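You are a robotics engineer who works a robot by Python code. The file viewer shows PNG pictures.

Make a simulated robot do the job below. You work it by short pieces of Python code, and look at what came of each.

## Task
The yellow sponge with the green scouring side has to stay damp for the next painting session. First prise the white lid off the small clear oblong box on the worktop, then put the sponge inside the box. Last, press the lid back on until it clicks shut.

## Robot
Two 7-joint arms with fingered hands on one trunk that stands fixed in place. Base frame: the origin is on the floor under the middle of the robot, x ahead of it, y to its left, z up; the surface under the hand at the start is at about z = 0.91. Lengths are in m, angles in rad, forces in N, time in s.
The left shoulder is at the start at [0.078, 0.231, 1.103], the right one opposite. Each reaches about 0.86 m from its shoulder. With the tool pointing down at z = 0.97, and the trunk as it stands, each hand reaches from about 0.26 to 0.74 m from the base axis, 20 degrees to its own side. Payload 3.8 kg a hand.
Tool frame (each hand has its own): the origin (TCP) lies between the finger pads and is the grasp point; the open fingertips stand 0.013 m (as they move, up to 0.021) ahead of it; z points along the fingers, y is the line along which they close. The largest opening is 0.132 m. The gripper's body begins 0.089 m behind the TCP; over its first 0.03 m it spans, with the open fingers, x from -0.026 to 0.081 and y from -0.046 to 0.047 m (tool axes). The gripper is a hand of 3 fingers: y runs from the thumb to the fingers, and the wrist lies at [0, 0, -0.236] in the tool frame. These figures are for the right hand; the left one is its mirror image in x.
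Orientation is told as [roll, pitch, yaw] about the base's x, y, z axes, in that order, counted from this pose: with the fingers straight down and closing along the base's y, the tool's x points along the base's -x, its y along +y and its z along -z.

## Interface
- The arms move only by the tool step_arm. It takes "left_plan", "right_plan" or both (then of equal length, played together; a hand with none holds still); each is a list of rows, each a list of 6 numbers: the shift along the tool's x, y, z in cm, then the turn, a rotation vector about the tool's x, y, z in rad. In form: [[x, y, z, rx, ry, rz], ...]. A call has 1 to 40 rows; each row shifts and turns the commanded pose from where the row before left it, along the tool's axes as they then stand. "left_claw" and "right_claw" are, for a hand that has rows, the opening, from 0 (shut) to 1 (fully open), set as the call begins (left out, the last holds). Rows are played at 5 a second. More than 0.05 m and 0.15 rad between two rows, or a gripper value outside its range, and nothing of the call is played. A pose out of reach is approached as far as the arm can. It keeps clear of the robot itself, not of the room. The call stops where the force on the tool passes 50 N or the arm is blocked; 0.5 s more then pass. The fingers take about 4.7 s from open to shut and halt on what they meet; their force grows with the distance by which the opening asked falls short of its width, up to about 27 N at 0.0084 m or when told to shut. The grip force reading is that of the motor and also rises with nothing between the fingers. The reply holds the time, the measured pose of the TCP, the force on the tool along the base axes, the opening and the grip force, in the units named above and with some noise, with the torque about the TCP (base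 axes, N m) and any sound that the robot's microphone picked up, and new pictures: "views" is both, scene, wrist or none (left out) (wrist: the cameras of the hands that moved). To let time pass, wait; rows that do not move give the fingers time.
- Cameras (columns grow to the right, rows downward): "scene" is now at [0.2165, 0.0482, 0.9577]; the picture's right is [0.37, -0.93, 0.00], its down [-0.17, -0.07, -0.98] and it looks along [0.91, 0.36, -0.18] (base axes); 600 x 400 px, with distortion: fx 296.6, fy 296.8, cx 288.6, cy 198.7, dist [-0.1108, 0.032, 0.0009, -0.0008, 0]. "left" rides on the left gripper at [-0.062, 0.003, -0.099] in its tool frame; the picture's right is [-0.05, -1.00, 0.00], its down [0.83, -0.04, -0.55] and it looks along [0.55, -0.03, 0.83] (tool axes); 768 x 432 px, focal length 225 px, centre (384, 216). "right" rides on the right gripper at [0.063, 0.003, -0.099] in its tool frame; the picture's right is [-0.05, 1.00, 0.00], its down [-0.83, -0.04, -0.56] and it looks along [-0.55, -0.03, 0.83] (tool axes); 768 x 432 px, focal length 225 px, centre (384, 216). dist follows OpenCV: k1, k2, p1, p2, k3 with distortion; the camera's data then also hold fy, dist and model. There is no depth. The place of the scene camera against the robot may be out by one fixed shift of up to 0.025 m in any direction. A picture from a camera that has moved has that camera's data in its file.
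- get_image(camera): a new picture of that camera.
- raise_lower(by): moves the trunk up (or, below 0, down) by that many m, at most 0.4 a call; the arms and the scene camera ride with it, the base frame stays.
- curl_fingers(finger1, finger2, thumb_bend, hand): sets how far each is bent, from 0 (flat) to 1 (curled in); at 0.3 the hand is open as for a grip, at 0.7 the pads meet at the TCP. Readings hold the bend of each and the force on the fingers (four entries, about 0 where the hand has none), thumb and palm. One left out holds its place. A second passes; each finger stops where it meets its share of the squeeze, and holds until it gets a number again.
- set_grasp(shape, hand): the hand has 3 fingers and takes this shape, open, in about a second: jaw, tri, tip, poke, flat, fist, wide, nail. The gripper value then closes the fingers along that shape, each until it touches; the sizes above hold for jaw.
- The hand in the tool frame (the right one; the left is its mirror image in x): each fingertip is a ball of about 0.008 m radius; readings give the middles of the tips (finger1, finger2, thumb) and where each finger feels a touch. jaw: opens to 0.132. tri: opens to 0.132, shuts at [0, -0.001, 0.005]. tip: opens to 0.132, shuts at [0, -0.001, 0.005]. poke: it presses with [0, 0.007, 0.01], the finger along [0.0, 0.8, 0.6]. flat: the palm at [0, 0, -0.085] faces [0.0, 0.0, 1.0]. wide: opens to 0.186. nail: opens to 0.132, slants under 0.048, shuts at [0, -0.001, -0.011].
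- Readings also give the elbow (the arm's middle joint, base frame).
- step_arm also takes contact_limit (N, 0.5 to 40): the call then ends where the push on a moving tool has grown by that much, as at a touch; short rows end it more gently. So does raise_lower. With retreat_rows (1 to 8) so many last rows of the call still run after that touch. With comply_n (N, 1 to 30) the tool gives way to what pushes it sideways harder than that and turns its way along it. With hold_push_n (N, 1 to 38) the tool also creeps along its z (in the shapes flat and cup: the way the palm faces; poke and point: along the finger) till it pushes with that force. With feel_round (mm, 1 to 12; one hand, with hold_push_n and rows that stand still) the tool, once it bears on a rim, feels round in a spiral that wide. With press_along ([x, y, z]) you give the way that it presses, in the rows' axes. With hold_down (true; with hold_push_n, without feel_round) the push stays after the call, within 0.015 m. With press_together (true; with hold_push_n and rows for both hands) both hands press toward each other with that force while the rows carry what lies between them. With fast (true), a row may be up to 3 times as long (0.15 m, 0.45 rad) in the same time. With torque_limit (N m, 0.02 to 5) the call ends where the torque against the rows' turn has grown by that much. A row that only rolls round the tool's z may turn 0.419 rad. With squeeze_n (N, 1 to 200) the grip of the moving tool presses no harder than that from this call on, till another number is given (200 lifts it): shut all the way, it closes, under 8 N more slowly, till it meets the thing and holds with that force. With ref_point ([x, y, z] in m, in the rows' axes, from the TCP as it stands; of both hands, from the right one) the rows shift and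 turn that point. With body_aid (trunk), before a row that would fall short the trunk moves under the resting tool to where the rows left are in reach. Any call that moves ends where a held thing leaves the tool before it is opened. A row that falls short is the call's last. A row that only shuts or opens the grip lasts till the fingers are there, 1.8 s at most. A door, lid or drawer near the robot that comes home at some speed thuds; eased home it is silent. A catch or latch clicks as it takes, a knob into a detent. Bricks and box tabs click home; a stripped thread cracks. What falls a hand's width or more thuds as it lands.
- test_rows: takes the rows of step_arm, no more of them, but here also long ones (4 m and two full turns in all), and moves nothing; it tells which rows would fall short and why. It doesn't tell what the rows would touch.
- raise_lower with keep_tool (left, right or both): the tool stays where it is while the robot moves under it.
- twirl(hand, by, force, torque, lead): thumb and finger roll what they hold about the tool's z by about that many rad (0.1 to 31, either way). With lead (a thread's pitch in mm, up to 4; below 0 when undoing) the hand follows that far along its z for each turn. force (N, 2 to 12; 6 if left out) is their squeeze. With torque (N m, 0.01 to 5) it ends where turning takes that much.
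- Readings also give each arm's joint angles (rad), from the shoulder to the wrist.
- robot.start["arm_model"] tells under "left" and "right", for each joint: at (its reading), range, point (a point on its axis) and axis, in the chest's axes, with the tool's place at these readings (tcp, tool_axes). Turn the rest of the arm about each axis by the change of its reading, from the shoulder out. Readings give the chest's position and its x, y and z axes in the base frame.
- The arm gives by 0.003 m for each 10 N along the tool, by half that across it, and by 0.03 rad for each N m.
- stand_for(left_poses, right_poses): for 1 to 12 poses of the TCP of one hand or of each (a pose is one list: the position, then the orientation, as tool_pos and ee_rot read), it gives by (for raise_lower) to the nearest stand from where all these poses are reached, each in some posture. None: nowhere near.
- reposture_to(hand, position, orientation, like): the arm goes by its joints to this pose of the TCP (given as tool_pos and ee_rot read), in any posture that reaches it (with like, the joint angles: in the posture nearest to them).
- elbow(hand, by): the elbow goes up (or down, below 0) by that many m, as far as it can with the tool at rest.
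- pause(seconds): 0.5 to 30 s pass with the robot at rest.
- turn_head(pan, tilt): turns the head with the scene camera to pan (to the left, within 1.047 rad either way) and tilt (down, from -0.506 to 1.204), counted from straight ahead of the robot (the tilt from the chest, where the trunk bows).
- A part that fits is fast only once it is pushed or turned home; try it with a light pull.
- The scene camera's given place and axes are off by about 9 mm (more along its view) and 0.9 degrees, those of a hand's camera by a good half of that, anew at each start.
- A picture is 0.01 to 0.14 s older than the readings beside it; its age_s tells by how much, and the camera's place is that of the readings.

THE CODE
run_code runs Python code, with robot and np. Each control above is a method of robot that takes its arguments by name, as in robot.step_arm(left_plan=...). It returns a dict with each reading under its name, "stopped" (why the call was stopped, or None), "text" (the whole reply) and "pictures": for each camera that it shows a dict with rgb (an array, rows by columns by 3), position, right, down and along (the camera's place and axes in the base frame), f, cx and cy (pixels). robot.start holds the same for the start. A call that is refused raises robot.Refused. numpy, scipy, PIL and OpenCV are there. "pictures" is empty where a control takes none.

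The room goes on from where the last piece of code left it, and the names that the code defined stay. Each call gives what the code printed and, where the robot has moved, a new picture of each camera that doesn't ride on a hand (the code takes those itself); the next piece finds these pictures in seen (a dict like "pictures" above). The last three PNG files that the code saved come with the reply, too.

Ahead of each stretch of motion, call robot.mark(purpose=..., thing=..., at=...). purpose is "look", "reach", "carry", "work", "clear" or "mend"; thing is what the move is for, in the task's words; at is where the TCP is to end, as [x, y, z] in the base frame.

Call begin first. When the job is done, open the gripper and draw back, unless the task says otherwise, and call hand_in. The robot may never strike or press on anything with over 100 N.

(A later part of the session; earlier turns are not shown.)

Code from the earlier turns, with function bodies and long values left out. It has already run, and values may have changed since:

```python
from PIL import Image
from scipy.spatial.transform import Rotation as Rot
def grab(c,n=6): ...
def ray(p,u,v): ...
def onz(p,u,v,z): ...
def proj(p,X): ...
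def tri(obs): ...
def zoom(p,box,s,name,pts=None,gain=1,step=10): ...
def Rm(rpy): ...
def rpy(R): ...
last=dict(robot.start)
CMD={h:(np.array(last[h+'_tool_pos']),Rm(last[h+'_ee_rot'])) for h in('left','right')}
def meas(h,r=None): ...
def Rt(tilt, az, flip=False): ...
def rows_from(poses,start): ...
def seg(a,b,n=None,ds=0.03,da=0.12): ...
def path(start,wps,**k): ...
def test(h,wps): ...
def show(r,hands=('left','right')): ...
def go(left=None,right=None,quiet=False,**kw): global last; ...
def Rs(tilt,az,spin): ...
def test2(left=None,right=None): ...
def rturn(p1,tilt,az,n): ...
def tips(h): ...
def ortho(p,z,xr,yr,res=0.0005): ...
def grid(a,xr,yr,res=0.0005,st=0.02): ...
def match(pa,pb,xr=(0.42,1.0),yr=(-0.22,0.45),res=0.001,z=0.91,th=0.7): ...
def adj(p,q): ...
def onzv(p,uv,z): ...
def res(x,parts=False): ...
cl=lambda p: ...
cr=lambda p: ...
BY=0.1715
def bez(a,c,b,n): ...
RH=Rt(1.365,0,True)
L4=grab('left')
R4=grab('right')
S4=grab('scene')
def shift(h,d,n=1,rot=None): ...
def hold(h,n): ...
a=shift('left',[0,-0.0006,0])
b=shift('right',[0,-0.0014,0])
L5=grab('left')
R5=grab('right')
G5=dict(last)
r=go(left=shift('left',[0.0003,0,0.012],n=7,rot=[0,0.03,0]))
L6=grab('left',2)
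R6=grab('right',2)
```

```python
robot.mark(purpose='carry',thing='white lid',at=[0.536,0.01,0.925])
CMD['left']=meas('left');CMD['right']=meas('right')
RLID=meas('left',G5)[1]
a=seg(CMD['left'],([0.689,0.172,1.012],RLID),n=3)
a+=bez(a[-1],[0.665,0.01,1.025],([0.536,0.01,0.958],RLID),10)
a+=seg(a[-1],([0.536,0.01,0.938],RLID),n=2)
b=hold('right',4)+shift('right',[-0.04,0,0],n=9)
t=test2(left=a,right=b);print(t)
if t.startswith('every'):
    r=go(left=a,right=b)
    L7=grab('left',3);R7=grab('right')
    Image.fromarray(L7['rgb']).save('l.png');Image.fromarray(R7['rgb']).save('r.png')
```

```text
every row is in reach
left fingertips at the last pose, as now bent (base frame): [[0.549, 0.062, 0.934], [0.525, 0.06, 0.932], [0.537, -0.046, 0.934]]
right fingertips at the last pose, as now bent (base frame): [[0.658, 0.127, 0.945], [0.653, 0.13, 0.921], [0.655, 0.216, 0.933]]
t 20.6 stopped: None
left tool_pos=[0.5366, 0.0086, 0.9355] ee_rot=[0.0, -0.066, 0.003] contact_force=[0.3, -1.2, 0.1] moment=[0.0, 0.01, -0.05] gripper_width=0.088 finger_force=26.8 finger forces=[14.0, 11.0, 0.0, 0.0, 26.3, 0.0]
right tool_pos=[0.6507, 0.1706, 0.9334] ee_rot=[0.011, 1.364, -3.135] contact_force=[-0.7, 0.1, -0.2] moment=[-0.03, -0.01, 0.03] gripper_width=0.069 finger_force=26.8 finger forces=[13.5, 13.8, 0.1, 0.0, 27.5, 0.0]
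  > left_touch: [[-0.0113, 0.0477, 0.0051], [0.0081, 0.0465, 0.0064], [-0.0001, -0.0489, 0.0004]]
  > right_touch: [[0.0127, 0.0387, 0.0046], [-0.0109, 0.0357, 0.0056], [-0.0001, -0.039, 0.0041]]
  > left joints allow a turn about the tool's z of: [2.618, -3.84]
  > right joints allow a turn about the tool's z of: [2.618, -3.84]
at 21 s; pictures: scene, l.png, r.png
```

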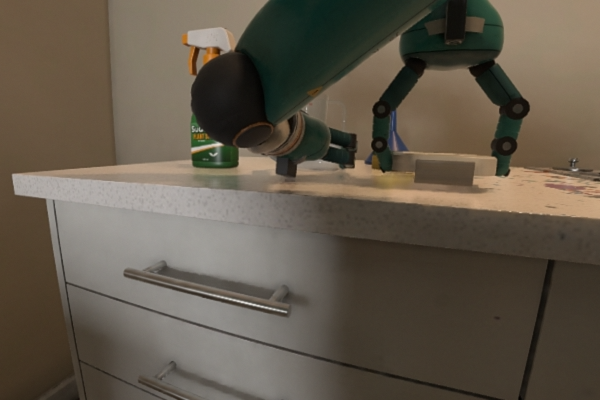

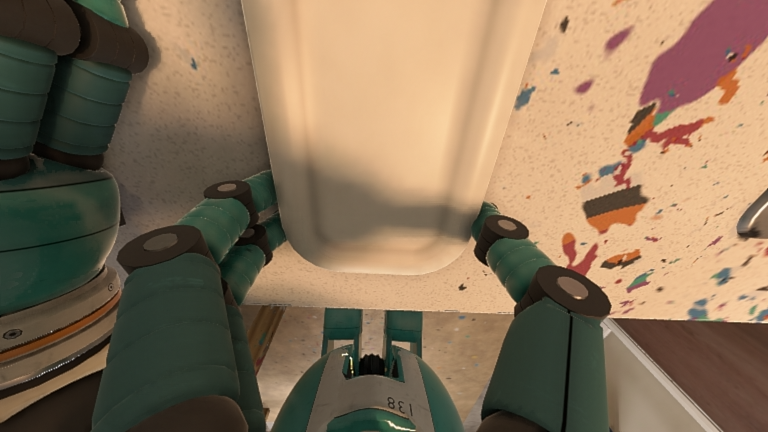

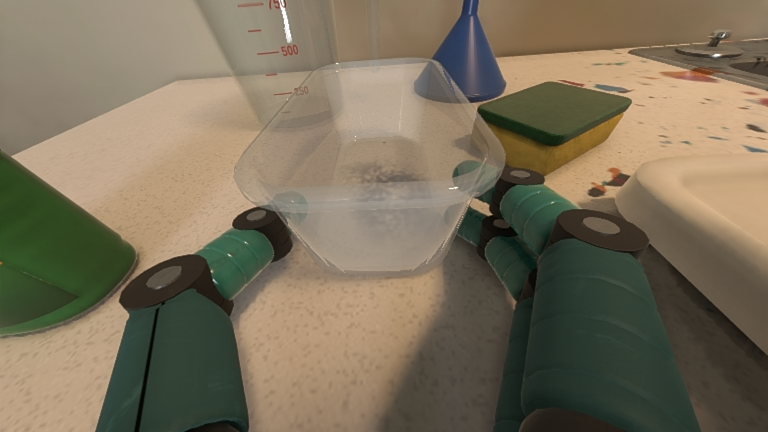

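```python
CMD['left']=meas('left')
r=go(left=shift('left',[0,0,-0.0135],n=6),contact_limit=2.5)
S8=grab('scene');zoom(S8,(350,110,530,210),7,'s.png')
zoom(R7,(220,40,520,290),4,'r.png',gain=1.8,step=20)
xr,yr=(0.59,0.82),(0.09,0.25)
Image.fromarray(np.hstack([grid(ortho(cr(R7),z,xr,yr,0.00033),xr,yr,0.00033) for z in (0.970,0.973,0.912)])).save('o.png')
```

```text
t 22.3 stopped: stopped in row 6 (left hand): the force on the tool changed by as much as was asked; the commanded pose now lies on the row's line, as far along as the tool got
left tool_pos=[0.5379, 0.0098, 0.9281] ee_rot=[-0.002, -0.064, 0.001] contact_force=[0.0, -0.3, 0.9] moment=[-0.04, 0.06, 0.0] gripper_width=0.0879 finger_force=26.8 finger forces=[13.8, 11.9, 0.0, 0.0, 26.8, 0.1]
  > left_touch: [[-0.0117, 0.0484, 0.0053], [0.008, 0.0471, 0.0055], [-0.0005, -0.0497, 0.0008]]
  > right_touch: [[0.0119, 0.0375, 0.0048], [-0.0116, 0.0358, 0.0049], [-0.0002, -0.0386, 0.0035]]
  > left joints allow a turn about the tool's z of: [2.618, -3.84]
  > stopped in row 6 (left hand): the force on the tool changed by as much as was asked; the commanded pose now lies on the row's line, as far along as the tool got
at 22 s; pictures: scene, s.png, r.png, o.png
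```

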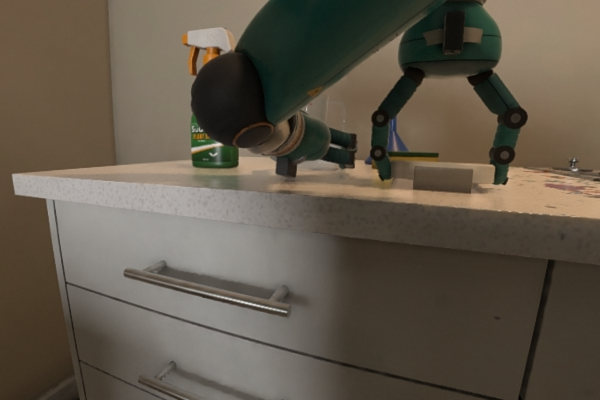

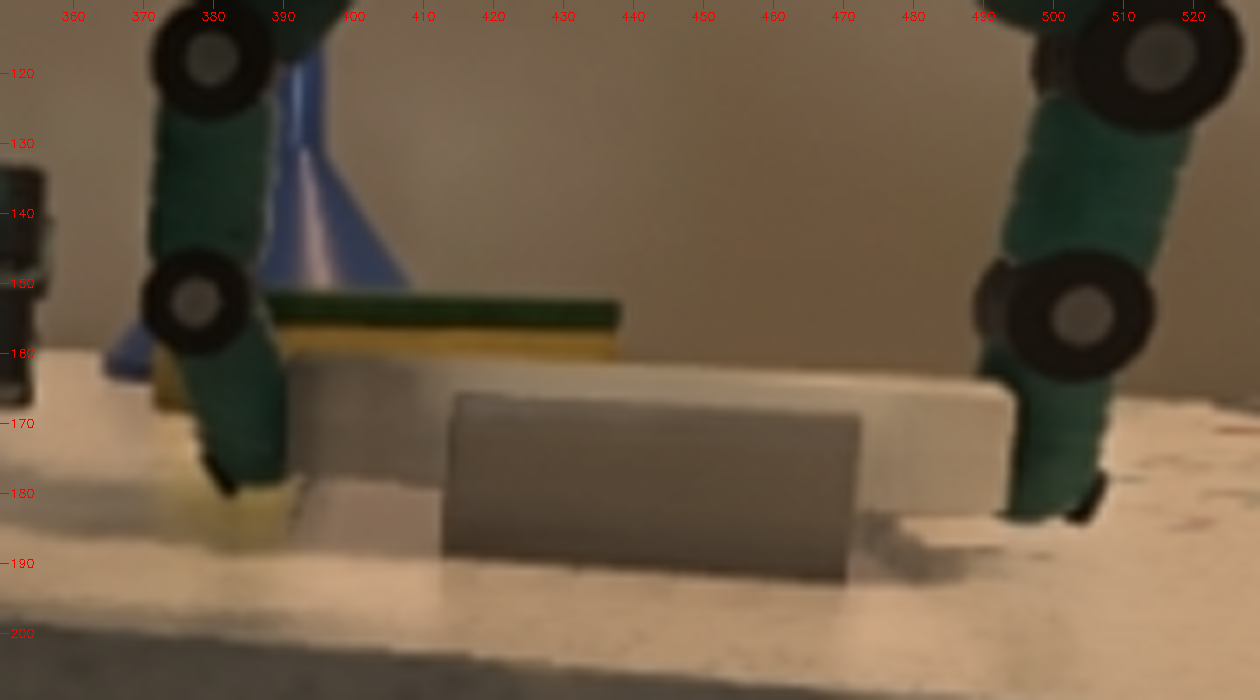

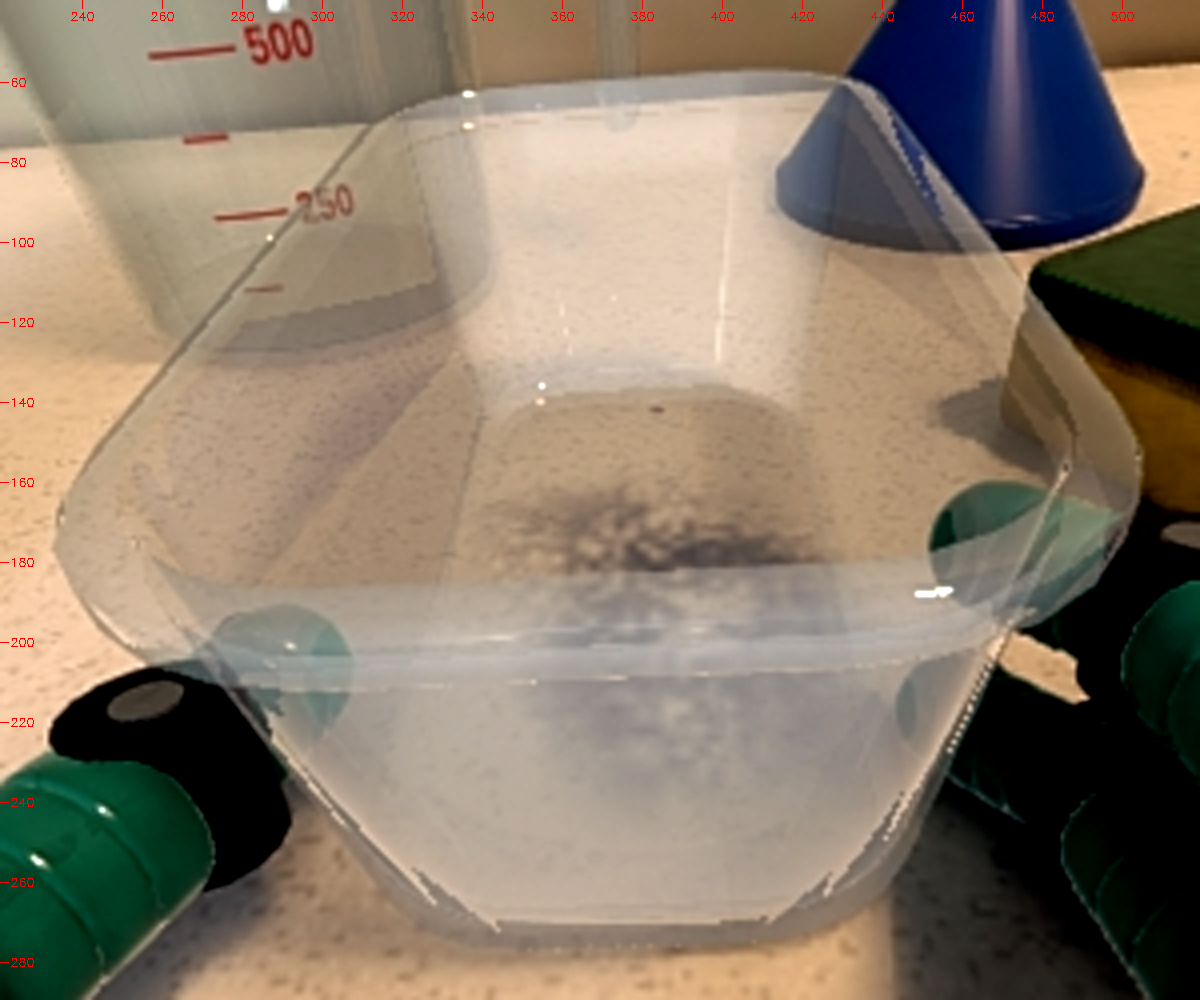

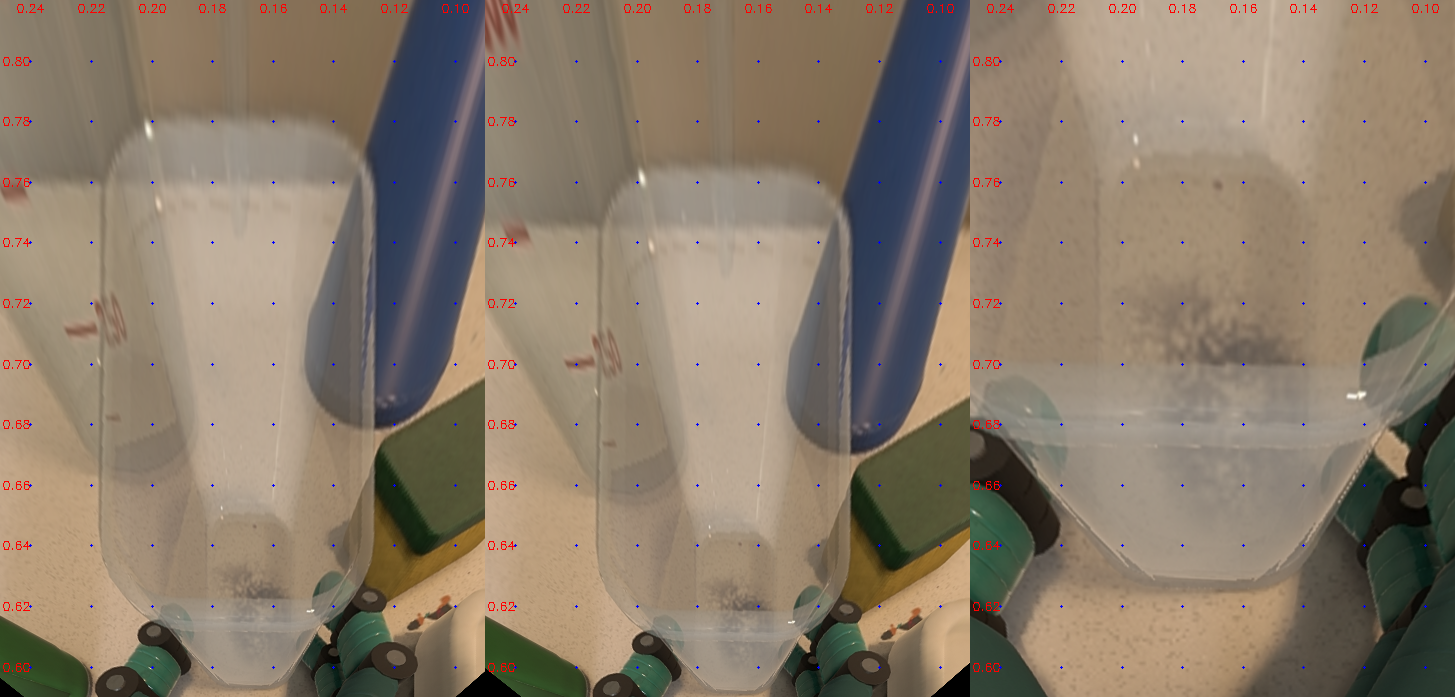

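```python
CMD['left']=meas('left');LIDSET=meas('left')
RSP=Rt(0.34,np.radians(31.5))@Rot.from_euler('x',0.08).as_matrix()
g=np.array([0.7455,0.040,0.9305])-0.005*RSP[:,2];print(g)
pre=g-0.035*RSP[:,2]
p=CMD['left'][0]
a=hold('left',4)+seg(CMD['left'],(p+[0,0,0.03],CMD['left'][1]),n=2)
a+=bez(a[-1],[0.57,0.015,1.02],(pre,RSP),10)
t=test2(left=a+seg(a[-1],(g,RSP)));print(t)
if t.startswith('every'):
    robot.mark(purpose='reach',thing='yellow sponge',at=g.tolist())
    r=go(left=a,left_claw=0.88)
    L9=grab('left');R9=grab('right')
    Image.fromarray(L9['rgb']).save('l.png');Image.fromarray(R9['rgb']).save('r.png')
    xr,yr=(0.48,0.82),(-0.07,0.24)
    Image.fromarray(np.hstack([grid(ortho(cl(L9),z,xr,yr),xr,yr) for z in (0.941,0.928,0.97)])).save('o.png')
```

```text
[0.74387405 0.03947225 0.9351987 ]
every row is in reach
left fingertips at the last pose, as now bent (base frame): [[0.729, 0.091, 0.931], [0.71, 0.077, 0.924], [0.772, -0.009, 0.937]]
t 27.1 stopped: None
left tool_pos=[0.7309, 0.0356, 0.9693] ee_rot=[-0.082, -0.338, 0.55] contact_force=[0.1, -0.5, -0.5] moment=[0.01, 0.03, 0.0] gripper_width=0.1158 finger_force=0.1 finger forces=[0.0, 0.0, 0.0, 0.0, 0.1, 0.0]
  > right_touch: [[0.0122, 0.0379, 0.0052], [-0.0108, 0.0364, 0.0046], [-0.0003, -0.0399, 0.0041]]
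  > left joints allow a turn about the tool's z of: [2.443, -3.491]
at 27 s; pictures: scene, l.png, r.png, o.png
```

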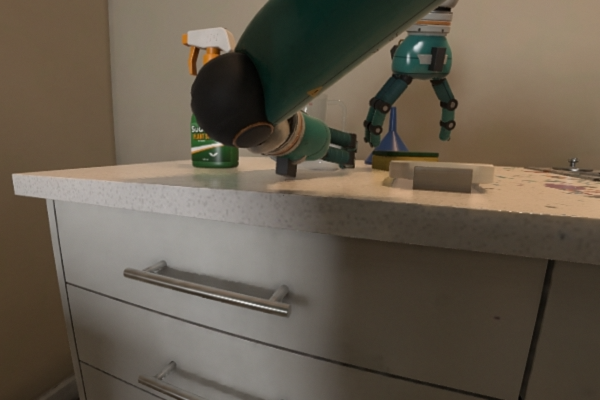

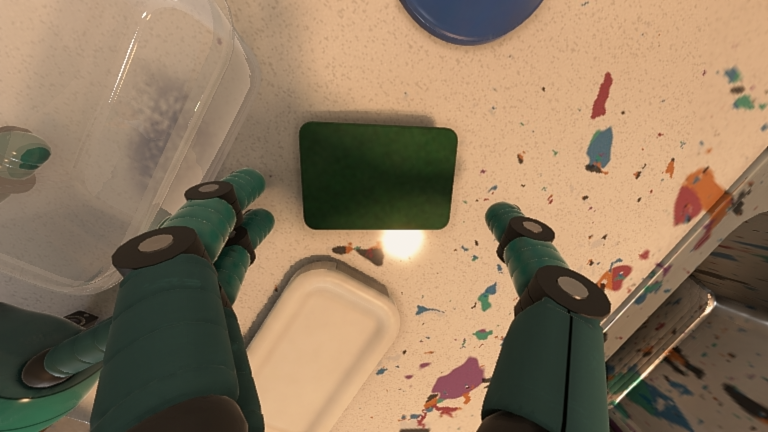

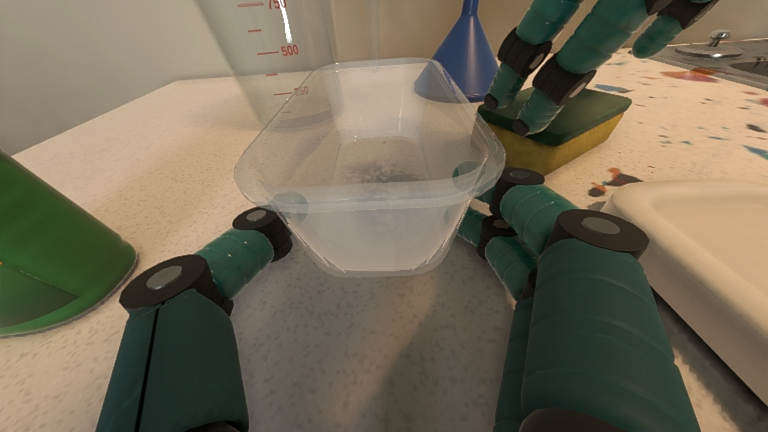

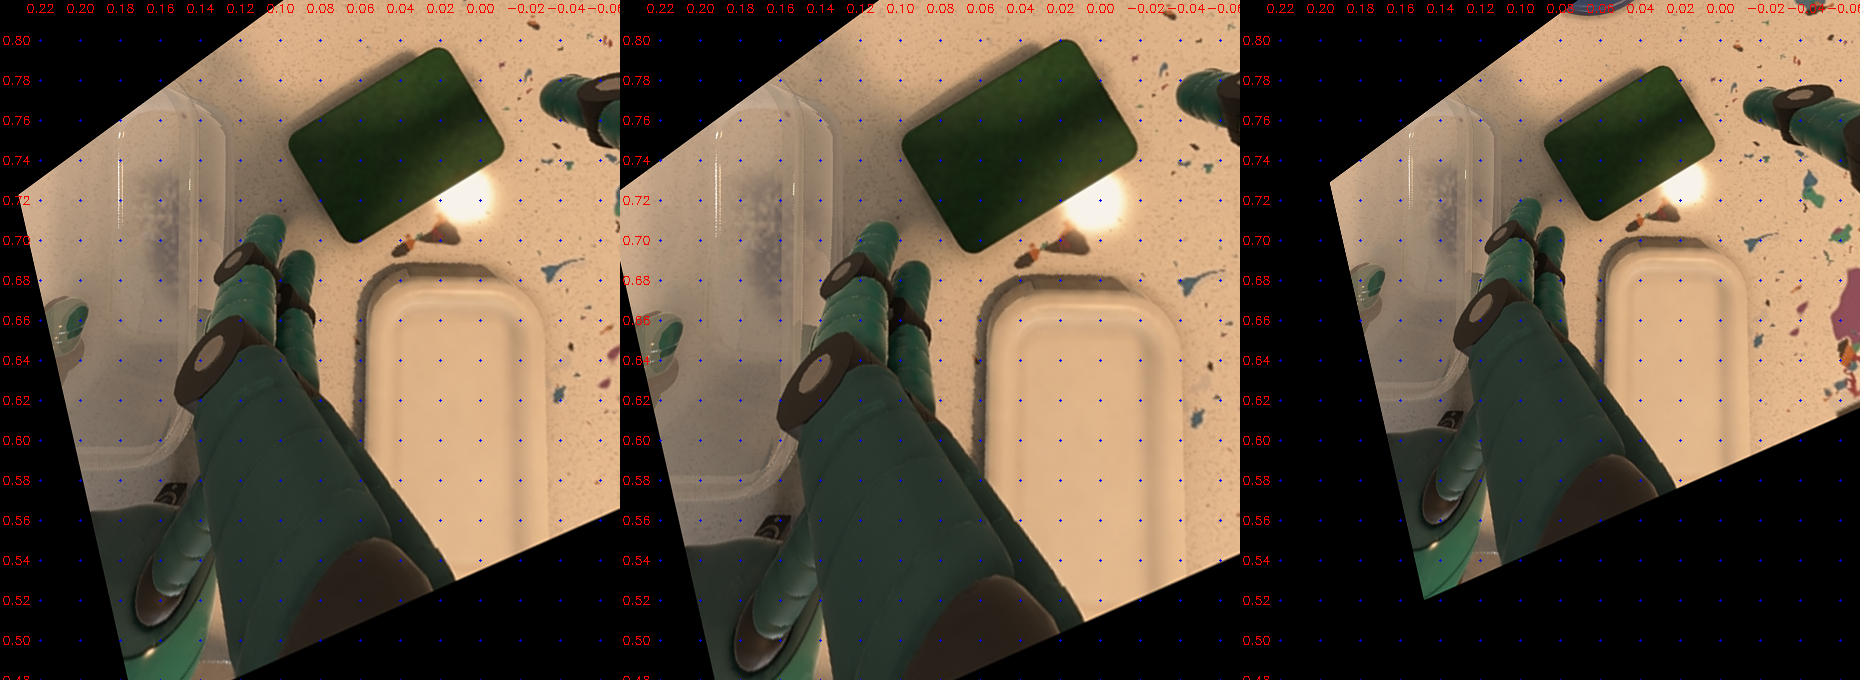

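```python
CMD['left']=meas('left')
g=np.array([0.7468,0.0412,0.9305])-0.005*RSP[:,2]
r=go(left=seg(CMD['left'],(g,RSP),n=5),left_claw=0.83)
if not r['stopped'] and np.linalg.norm(meas('left')[0]-g)<0.004:
    r=go(left=hold('left',5),left_claw=0,squeeze_n=8)
print(r['left_fingertips'])
L10=grab('left');R10=grab('right');GS=meas('left')
Image.fromarray(L10['rgb']).save('l.png');Image.fromarray(R10['rgb']).save('r.png')
xr,yr=(0.66,0.82),(-0.05,0.13)
Image.fromarray(grid(ortho(cl(L10),0.941,xr,yr,.00025),xr,yr,.00025)).save('o.png')
```

```text
t 28.3 stopped: None
left tool_pos=[0.7418, 0.0393, 0.9409] ee_rot=[-0.082, -0.344, 0.547] contact_force=[-0.4, -0.4, 0.3] moment=[0.04, 0.01, 0.03] gripper_width=0.1077 finger_force=0.0 finger forces=[0.1, 0.1, 0.0, 0.0, 0.1, 0.0]
  > left hand out of reach, approached as far as the arm can: row 5 (row 5: the arm is stretched; short by 0.007 m and 0.0 rad)
  > right_touch: [[0.0119, 0.0384, 0.0049], [-0.0108, 0.0366, 0.0052], [-0.0001, -0.0394, 0.0041]]
  > left joints allow a turn about the tool's z of: [2.443, 0.0]
[[-0.0117, 0.0627, 0.0049], [0.012, 0.0624, 0.0052], [0.0006, -0.0637, 0.0039]]
at 28 s; pictures: scene, l.png, r.png, o.png
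```

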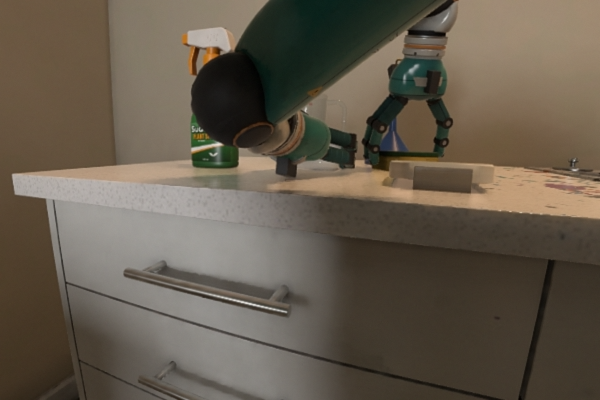

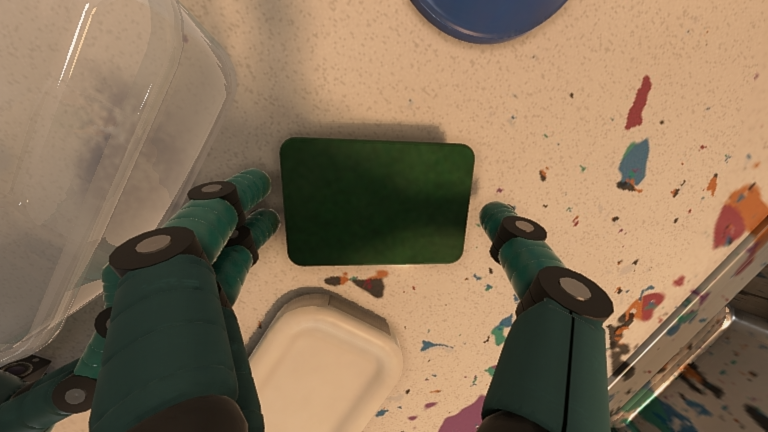

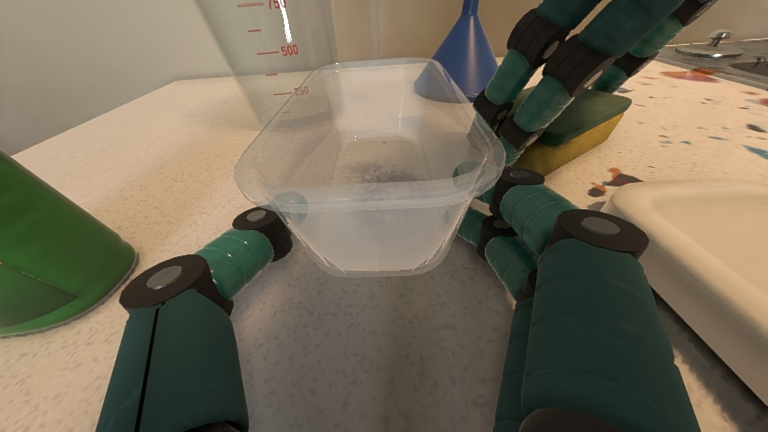

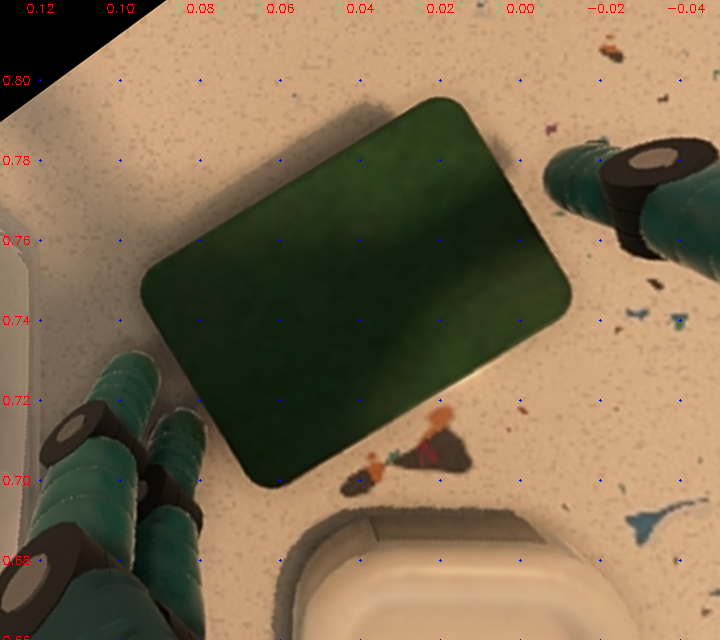

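```python
CMD['left']=meas('left');print(last['left_joint angles'])
RSP=Rt(0.37,np.radians(31.5))@Rot.from_euler('x',0.085).as_matrix()
g=np.array([0.7466,0.0408,0.9305])-0.005*RSP[:,2]
a=seg(CMD['left'],(g,RSP),n=2)
t=test2(left=a);print(t)
if t.startswith('every'):
    r=go(left=a)
    if not r['stopped'] and np.linalg.norm(meas('left')[0]-g)<0.003:
        r=go(left=hold('left',5),left_claw=0,squeeze_n=8)
print(r['left_fingertips'],tips('left'),last['left_joint angles'])
L10=grab('left');R10=grab('right');GS=meas('left')
Image.fromarray(L10['rgb']).save('l.png');Image.fromarray(R10['rgb']).save('r.png')
Image.fromarray(grid(ortho(cl(L10),0.941,xr,yr,.00025),xr,yr,.00025)).save('o.png')
```

```text
[2.238, 0.255, -1.686, 0.291, -1.4, 1.382, -0.52]
every row is in reach
left fingertips at the last pose, as now bent (base frame): [[0.725, 0.101, 0.93], [0.706, 0.089, 0.922], [0.778, -0.015, 0.937]]
t 29.2 stopped: None
left tool_pos=[0.7453, 0.039, 0.9345] ee_rot=[-0.085, -0.369, 0.55] contact_force=[0.9, -0.7, -0.2] moment=[-0.04, -0.03, 0.01] gripper_width=0.1077 finger_force=0.0 finger forces=[0.0, 0.1, 0.0, 0.0, 0.0, 0.0]
  > right_touch: [[0.0121, 0.0372, 0.0054], [-0.0112, 0.0361, 0.0055], [-0.0006, -0.0392, 0.0045]]
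  > left joints allow a turn about the tool's z of: [2.443, -3.491]
t 32.9 stopped: None
left tool_pos=[0.7446, 0.0398, 0.9353] ee_rot=[-0.086, -0.369, 0.55] contact_force=[1.0, 0.1, 1.7] moment=[-0.07, -0.01, -0.02] gripper_width=0.06 finger_force=8.7 finger forces=[0.1, 0.0, 0.0, 0.0, 0.1, 0.0]
  > right_touch: [[0.0123, 0.0378, 0.0046], [-0.0108, 0.0355, 0.0053], [0.0, -0.039, 0.0041]]
  > left joints allow a turn about the tool's z of: [2.443, -3.491]
[[-0.0115, 0.0352, 0.0043], [0.0116, 0.0355, 0.0049], [0.0, -0.0412, 0.0039]] [[0.73785358 0.07636704 0.93263216]
 [0.7195483  0.06543412 0.92371881]
 [0.76633684 0.00458559 0.93497659]] [2.236, 0.295, -1.703, 0.389, -1.421, 1.346, -0.457]
at 33 s; pictures: scene, l.png, r.png, o.png
```

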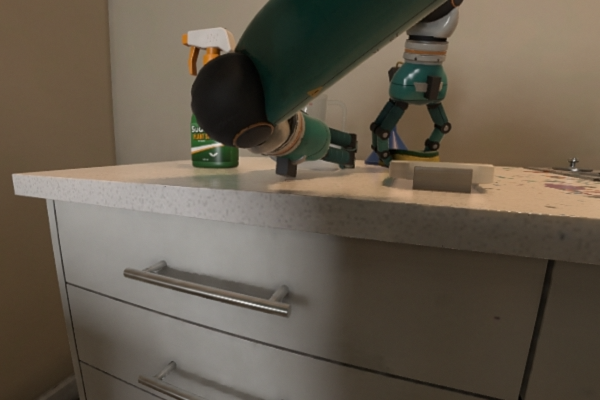

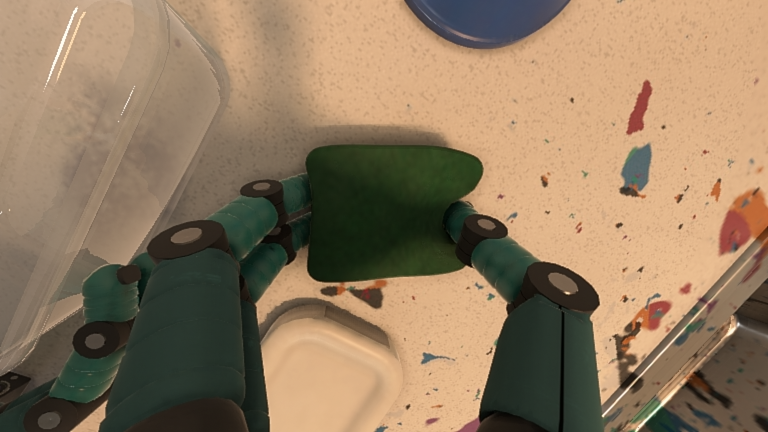

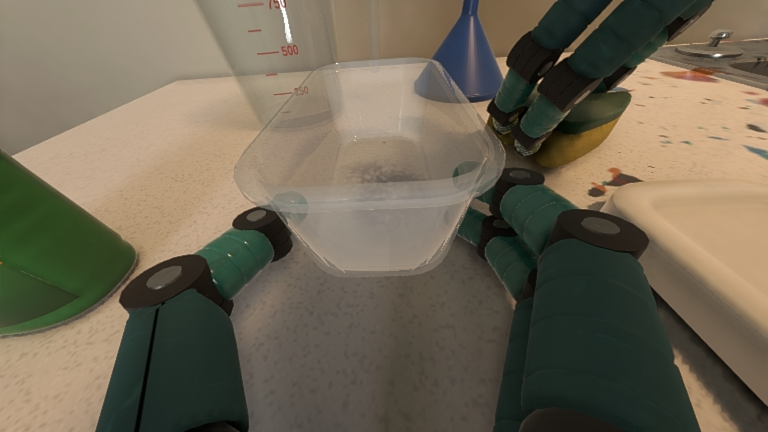

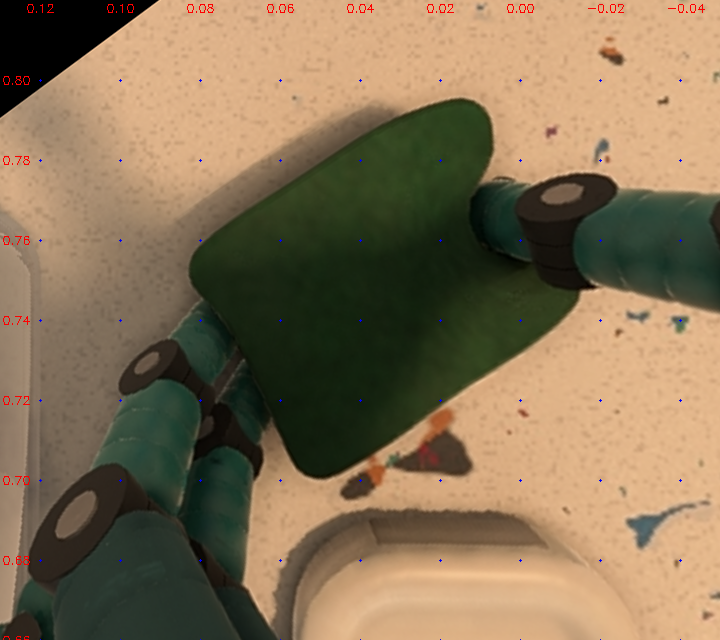

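```python
CMD['left']=meas('left')
RIN=Rt(0.33,np.pi/2)@Rot.from_euler('x',0.11).as_matrix()
BC=np.array([0.699,0.1718])
gin=np.array([*BC,0.936])-0.005*RIN[:,2]
p,R=CMD['left']
a=seg(CMD['left'],(p+[-0.004,-0.002,0.03],R),n=3)
a+=bez(a[-1],[0.715,0.045,1.05],(gin+[0,0,0.078],RIN),12)
t=test2(left=a+seg(a[-1],(gin,RIN),n=6));print(gin,t)
if t.startswith('every'):
    robot.mark(purpose='carry',thing='yellow sponge',at=gin.tolist())
    r=go(left=a,left_claw=0.55)
    L11=grab('left');R11=grab('right')
    Image.fromarray(L11['rgb']).save('l.png');Image.fromarray(R11['rgb']).save('r.png')
    xr,yr=(0.59,0.82),(0.09,0.25)
    Image.fromarray(np.hstack([grid(ortho(cl(L11),z,xr,yr,.00033),xr,yr,.00033) for z in (meas('left')[0][2]+0.007,0.97)])).save('o.png')
```

```text
[0.69845111 0.17018958 0.94070162] left hand would fall short: row 6, 8 (row 6: the arm is stretched; short by 0.006 m and 0.035 rad; another posture of the arm reaches the last pose; with body_aid the robot looks for a place from which the rows are in reach)
left fingertips at the last pose, as now bent (base frame): [[0.665, 0.185, 0.937], [0.665, 0.162, 0.929], [0.741, 0.17, 0.942]]
at 33 s; pictures: scene
```

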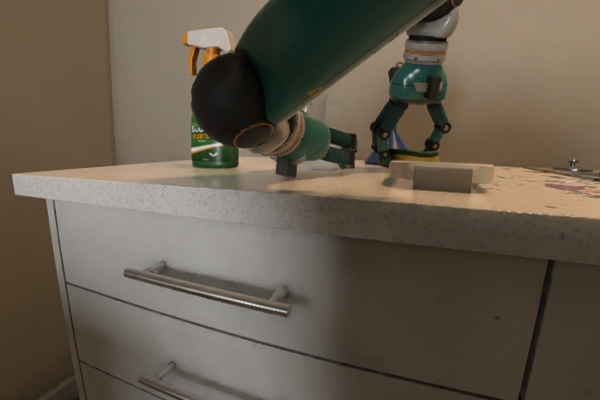

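```python
a=seg(CMD['left'],(p+[-0.012,0.0,0.032],R),n=3)
a+=bez(a[-1],[0.69,0.05,1.05],(gin+[-0.004,0,0.078],RIN),12)
print([round(float(np.linalg.norm(q-0.236*Q[:,2]-[0.078,0.231,1.103])),3) for q,Q in [CMD['left']]+a+[(gin,RIN)]])
t=test2(left=a+seg(a[-1],(gin,RIN),n=6));print(gin,t)
if t.startswith('every'):
    robot.mark(purpose='carry',thing='yellow sponge',at=gin.tolist())
    r=go(left=a,left_claw=0.55)
    L11=grab('left');R11=grab('right')
    Image.fromarray(L11['rgb']).save('l.png');Image.fromarray(R11['rgb']).save('r.png')
    xr,yr=(0.59,0.82),(0.09,0.25)
    Image.fromarray(np.hstack([grid(ortho(cl(L11),z,xr,yr,.00033),xr,yr,.00033) for z in (meas('left')[0][2]+0.007,0.97)])).save('o.png')
```

```text
[0.625, 0.623, 0.62, 0.618, 0.617, 0.617, 0.617, 0.617, 0.617, 0.618, 0.618, 0.618, 0.619, 0.619, 0.62, 0.622, 0.613]
[0.69845111 0.17018958 0.94070162] every row is in reach
left fingertips at the last pose, as now bent (base frame): [[0.665, 0.185, 0.937], [0.665, 0.162, 0.929], [0.741, 0.17, 0.942]]
t 36.4 stopped: None
left tool_pos=[0.6944, 0.1707, 1.0188] ee_rot=[-0.107, -0.33, 1.569] contact_force=[0.2, 0.1, -0.5] moment=[0.03, -0.02, 0.0] gripper_width=0.0727 finger_force=1.0 finger forces=[0.1, 0.1, 0.0, 0.0, 0.0, 0.0]
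  > right_touch: [[0.012, 0.0384, 0.0051], [-0.0108, 0.0359, 0.0052], [0.0, -0.0391, 0.0038]]
  > left joints allow a turn about the tool's z of: [3.316, -2.618]
at 36 s; pictures: scene, l.png, r.png, o.png
```

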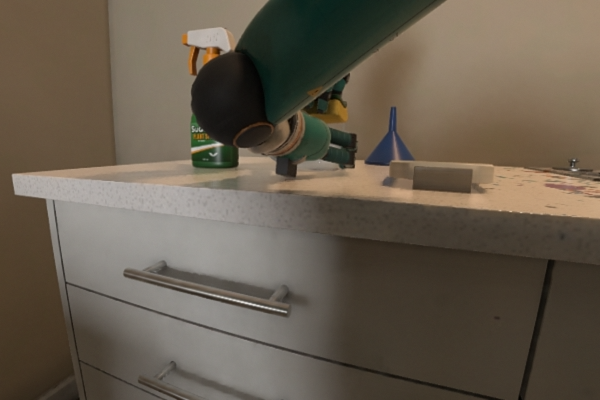

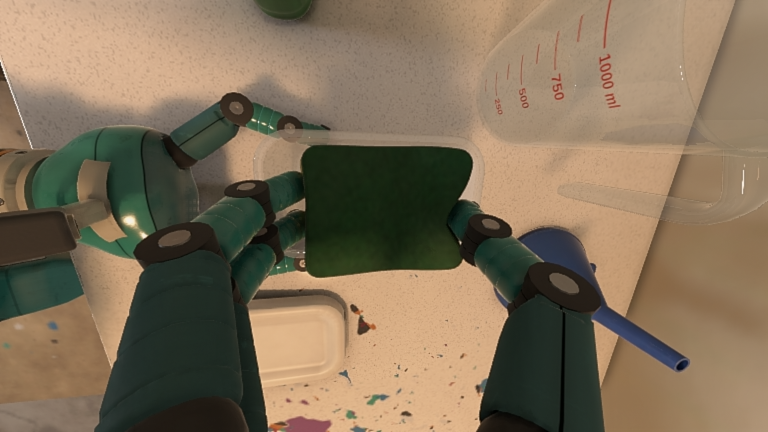

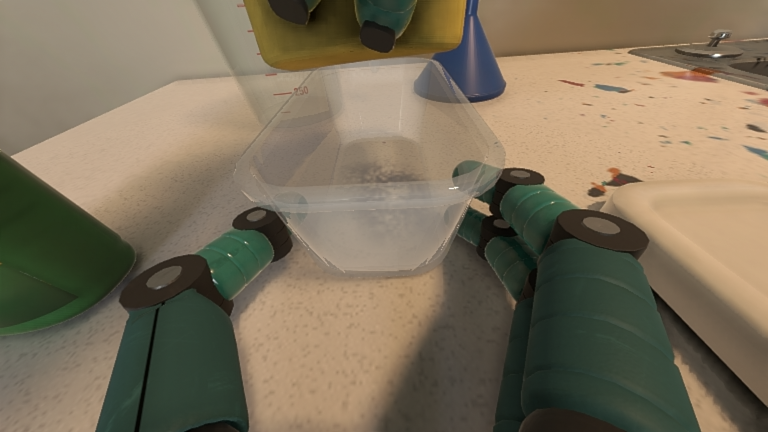

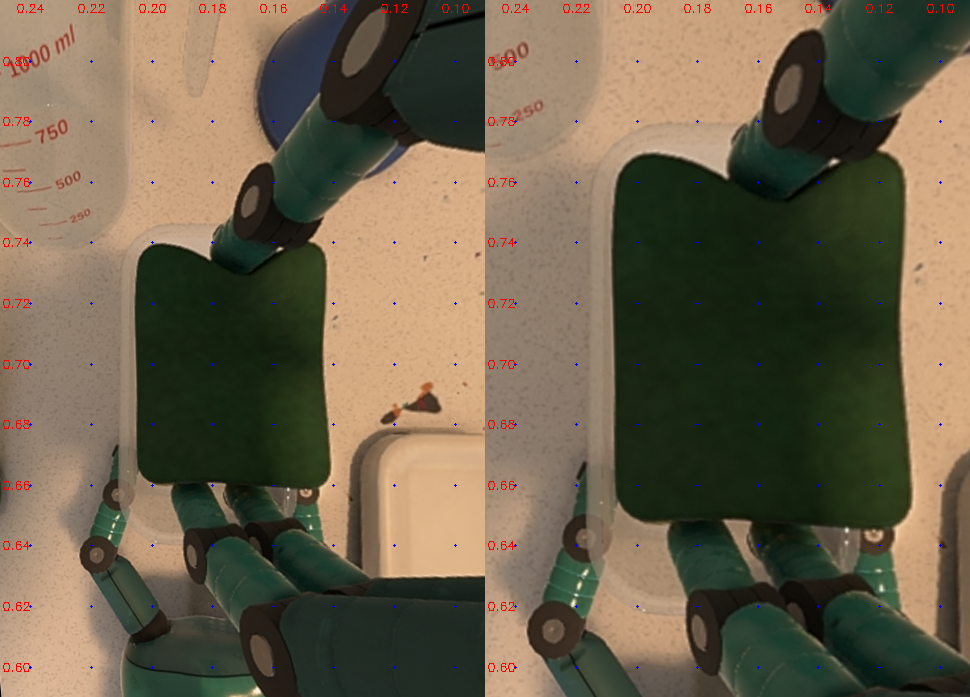

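```python
CMD['left']=meas('left')
gin=np.array([0.7005,0.1698,0.9405])
r=go(left=seg(CMD['left'],(gin,RIN),n=8),contact_limit=4);show(r,('right',))
L12=grab('left',3);R12=grab('right',3)
Image.fromarray(L12['rgb']).save('l.png');Image.fromarray(R12['rgb']).save('r.png')
```

```text
t 40.4 stopped: stopped in row 8 (left hand): the force on the tool changed by as much as was asked; the commanded pose now lies on the row's line, as far along as the tool got
left tool_pos=[0.7021, 0.1697, 0.9418] ee_rot=[-0.112, -0.332, 1.569] contact_force=[0.9, 0.2, 1.8] moment=[-0.06, 0.09, -0.05] gripper_width=0.0731 finger_force=1.7 finger forces=[0.0, 1.7, 0.1, 0.1, 0.0, 0.0]
  > left_touch: [-, [0.0176, 0.0631, -0.0437], -]
  > right_touch: [[0.0121, 0.0378, 0.0046], [-0.0108, 0.0352, 0.0057], [0.0003, -0.0387, 0.004]]
  > left joints allow a turn about the tool's z of: [3.491, -2.443]
  > stopped in row 8 (left hand): the force on the tool changed by as much as was asked; the commanded pose now lies on the row's line, as far along as the tool got
t 40.4 stopped: stopped in row 8 (left hand): the force on the tool changed by as much as was asked; the commanded pose now lies on the row's line, as far along as the tool got
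right tool_pos=[0.6504, 0.1704, 0.9334] ee_rot=[0.009, 1.364, -3.135] contact_force=[-1.0, -0.7, -0.4] moment=[0.0, 0.03, 0.03] gripper_width=0.069 finger_force=26.5 finger forces=[13.8, 14.1, 0.1, 0.0, 27.3, 0.0]
  > left_touch: [-, [0.0176, 0.0631, -0.0437], -]
  > right_touch: [[0.0121, 0.0378, 0.0046], [-0.0108, 0.0352, 0.0057], [0.0003, -0.0387, 0.004]]
  > left joints allow a turn about the tool's z of: [3.491, -2.443]
  > stopped in row 8 (left hand): the force on the tool changed by as much as was asked; the commanded pose now lies on the row's line, as far along as the tool got
at 40 s; pictures: scene, l.png, r.png
```

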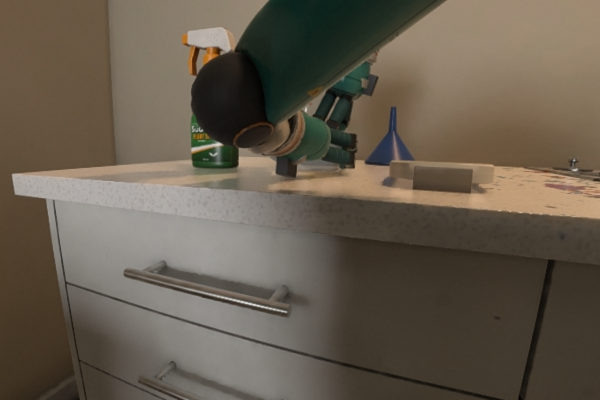

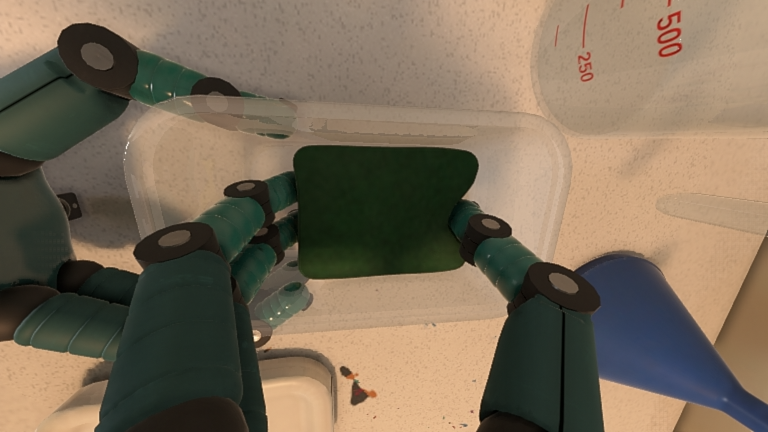

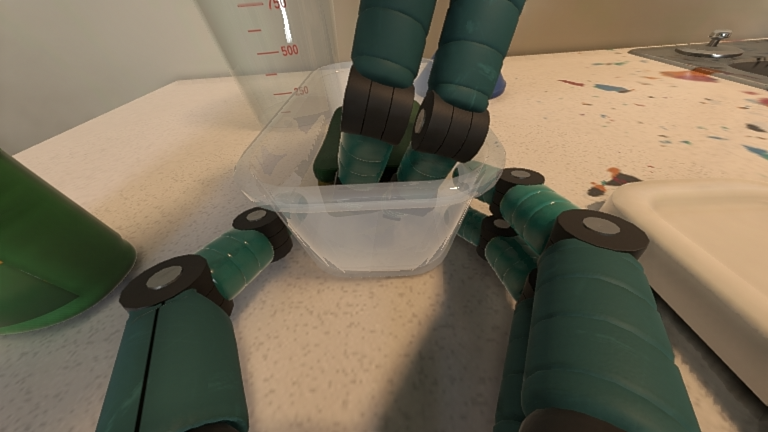

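```python
CMD['left']=meas('left')
robot.mark(purpose='clear',thing='yellow sponge',at=[0.699,0.172,1.0])
R1_=Rt(0.22,np.pi/2)@Rot.from_euler('x',0.095).as_matrix()
R2_=Rt(0.20,np.pi/2)@Rot.from_euler('x',0.12).as_matrix()
a=seg(CMD['left'],([0.7025,0.1715,0.949],R1_),n=4)
a+=[a[-1]]*2
a+=seg(a[-1],([0.700,0.172,1.0],R2_),n=5)
t=test2(left=a);print(t)
if t.startswith('every'):
    r=go(left=a,left_claw=0.77);show(r,('right',))
L13=grab('left');R13=grab('right')
Image.fromarray(L13['rgb']).save('l.png');Image.fromarray(R13['rgb']).save('r.png')
xr,yr=(0.59,0.82),(0.09,0.25)
Image.fromarray(np.hstack([grid(ortho(cl(L13),z,xr,yr,.00033),xr,yr,.00033) for z in (0.944,0.97)]+[grid(ortho(cr(R13),.97,xr,yr,.00033),xr,yr,.00033)])).save('o.png')
```

```text
every row is in reach
left fingertips at the last pose, as now bent (base frame): [[0.656, 0.186, 0.992], [0.656, 0.162, 0.987], [0.745, 0.172, 1.001]]
t 43.0 stopped: None
left tool_pos=[0.6984, 0.1708, 1.0005] ee_rot=[-0.118, -0.198, 1.57] contact_force=[0.2, -0.1, -0.2] moment=[0.01, 0.01, -0.01] gripper_width=0.1029 finger_force=0.0 finger forces=[0.1, 0.0, 0.1, 0.0, 0.0, 0.0]
  > right_touch: [[0.0122, 0.038, 0.0054], [-0.0108, 0.0361, 0.0041], [0.0008, -0.039, 0.0045]]
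  > left joints allow a turn about the tool's z of: [3.316, -2.618]
t 43.0 stopped: None
right tool_pos=[0.6507, 0.1706, 0.9334] ee_rot=[0.011, 1.364, -3.135] contact_force=[-0.5, -0.1, 0.7] moment=[-0.04, 0.02, 0.02] gripper_width=0.069 finger_force=27.2 finger forces=[13.5, 13.8, 0.0, 0.1, 27.8, 0.0]
  > right_touch: [[0.0122, 0.038, 0.0054], [-0.0108, 0.0361, 0.0041], [0.0008, -0.039, 0.0045]]
  > left joints allow a turn about the tool's z of: [3.316, -2.618]
at 43 s; pictures: scene, l.png, r.png, o.png
```

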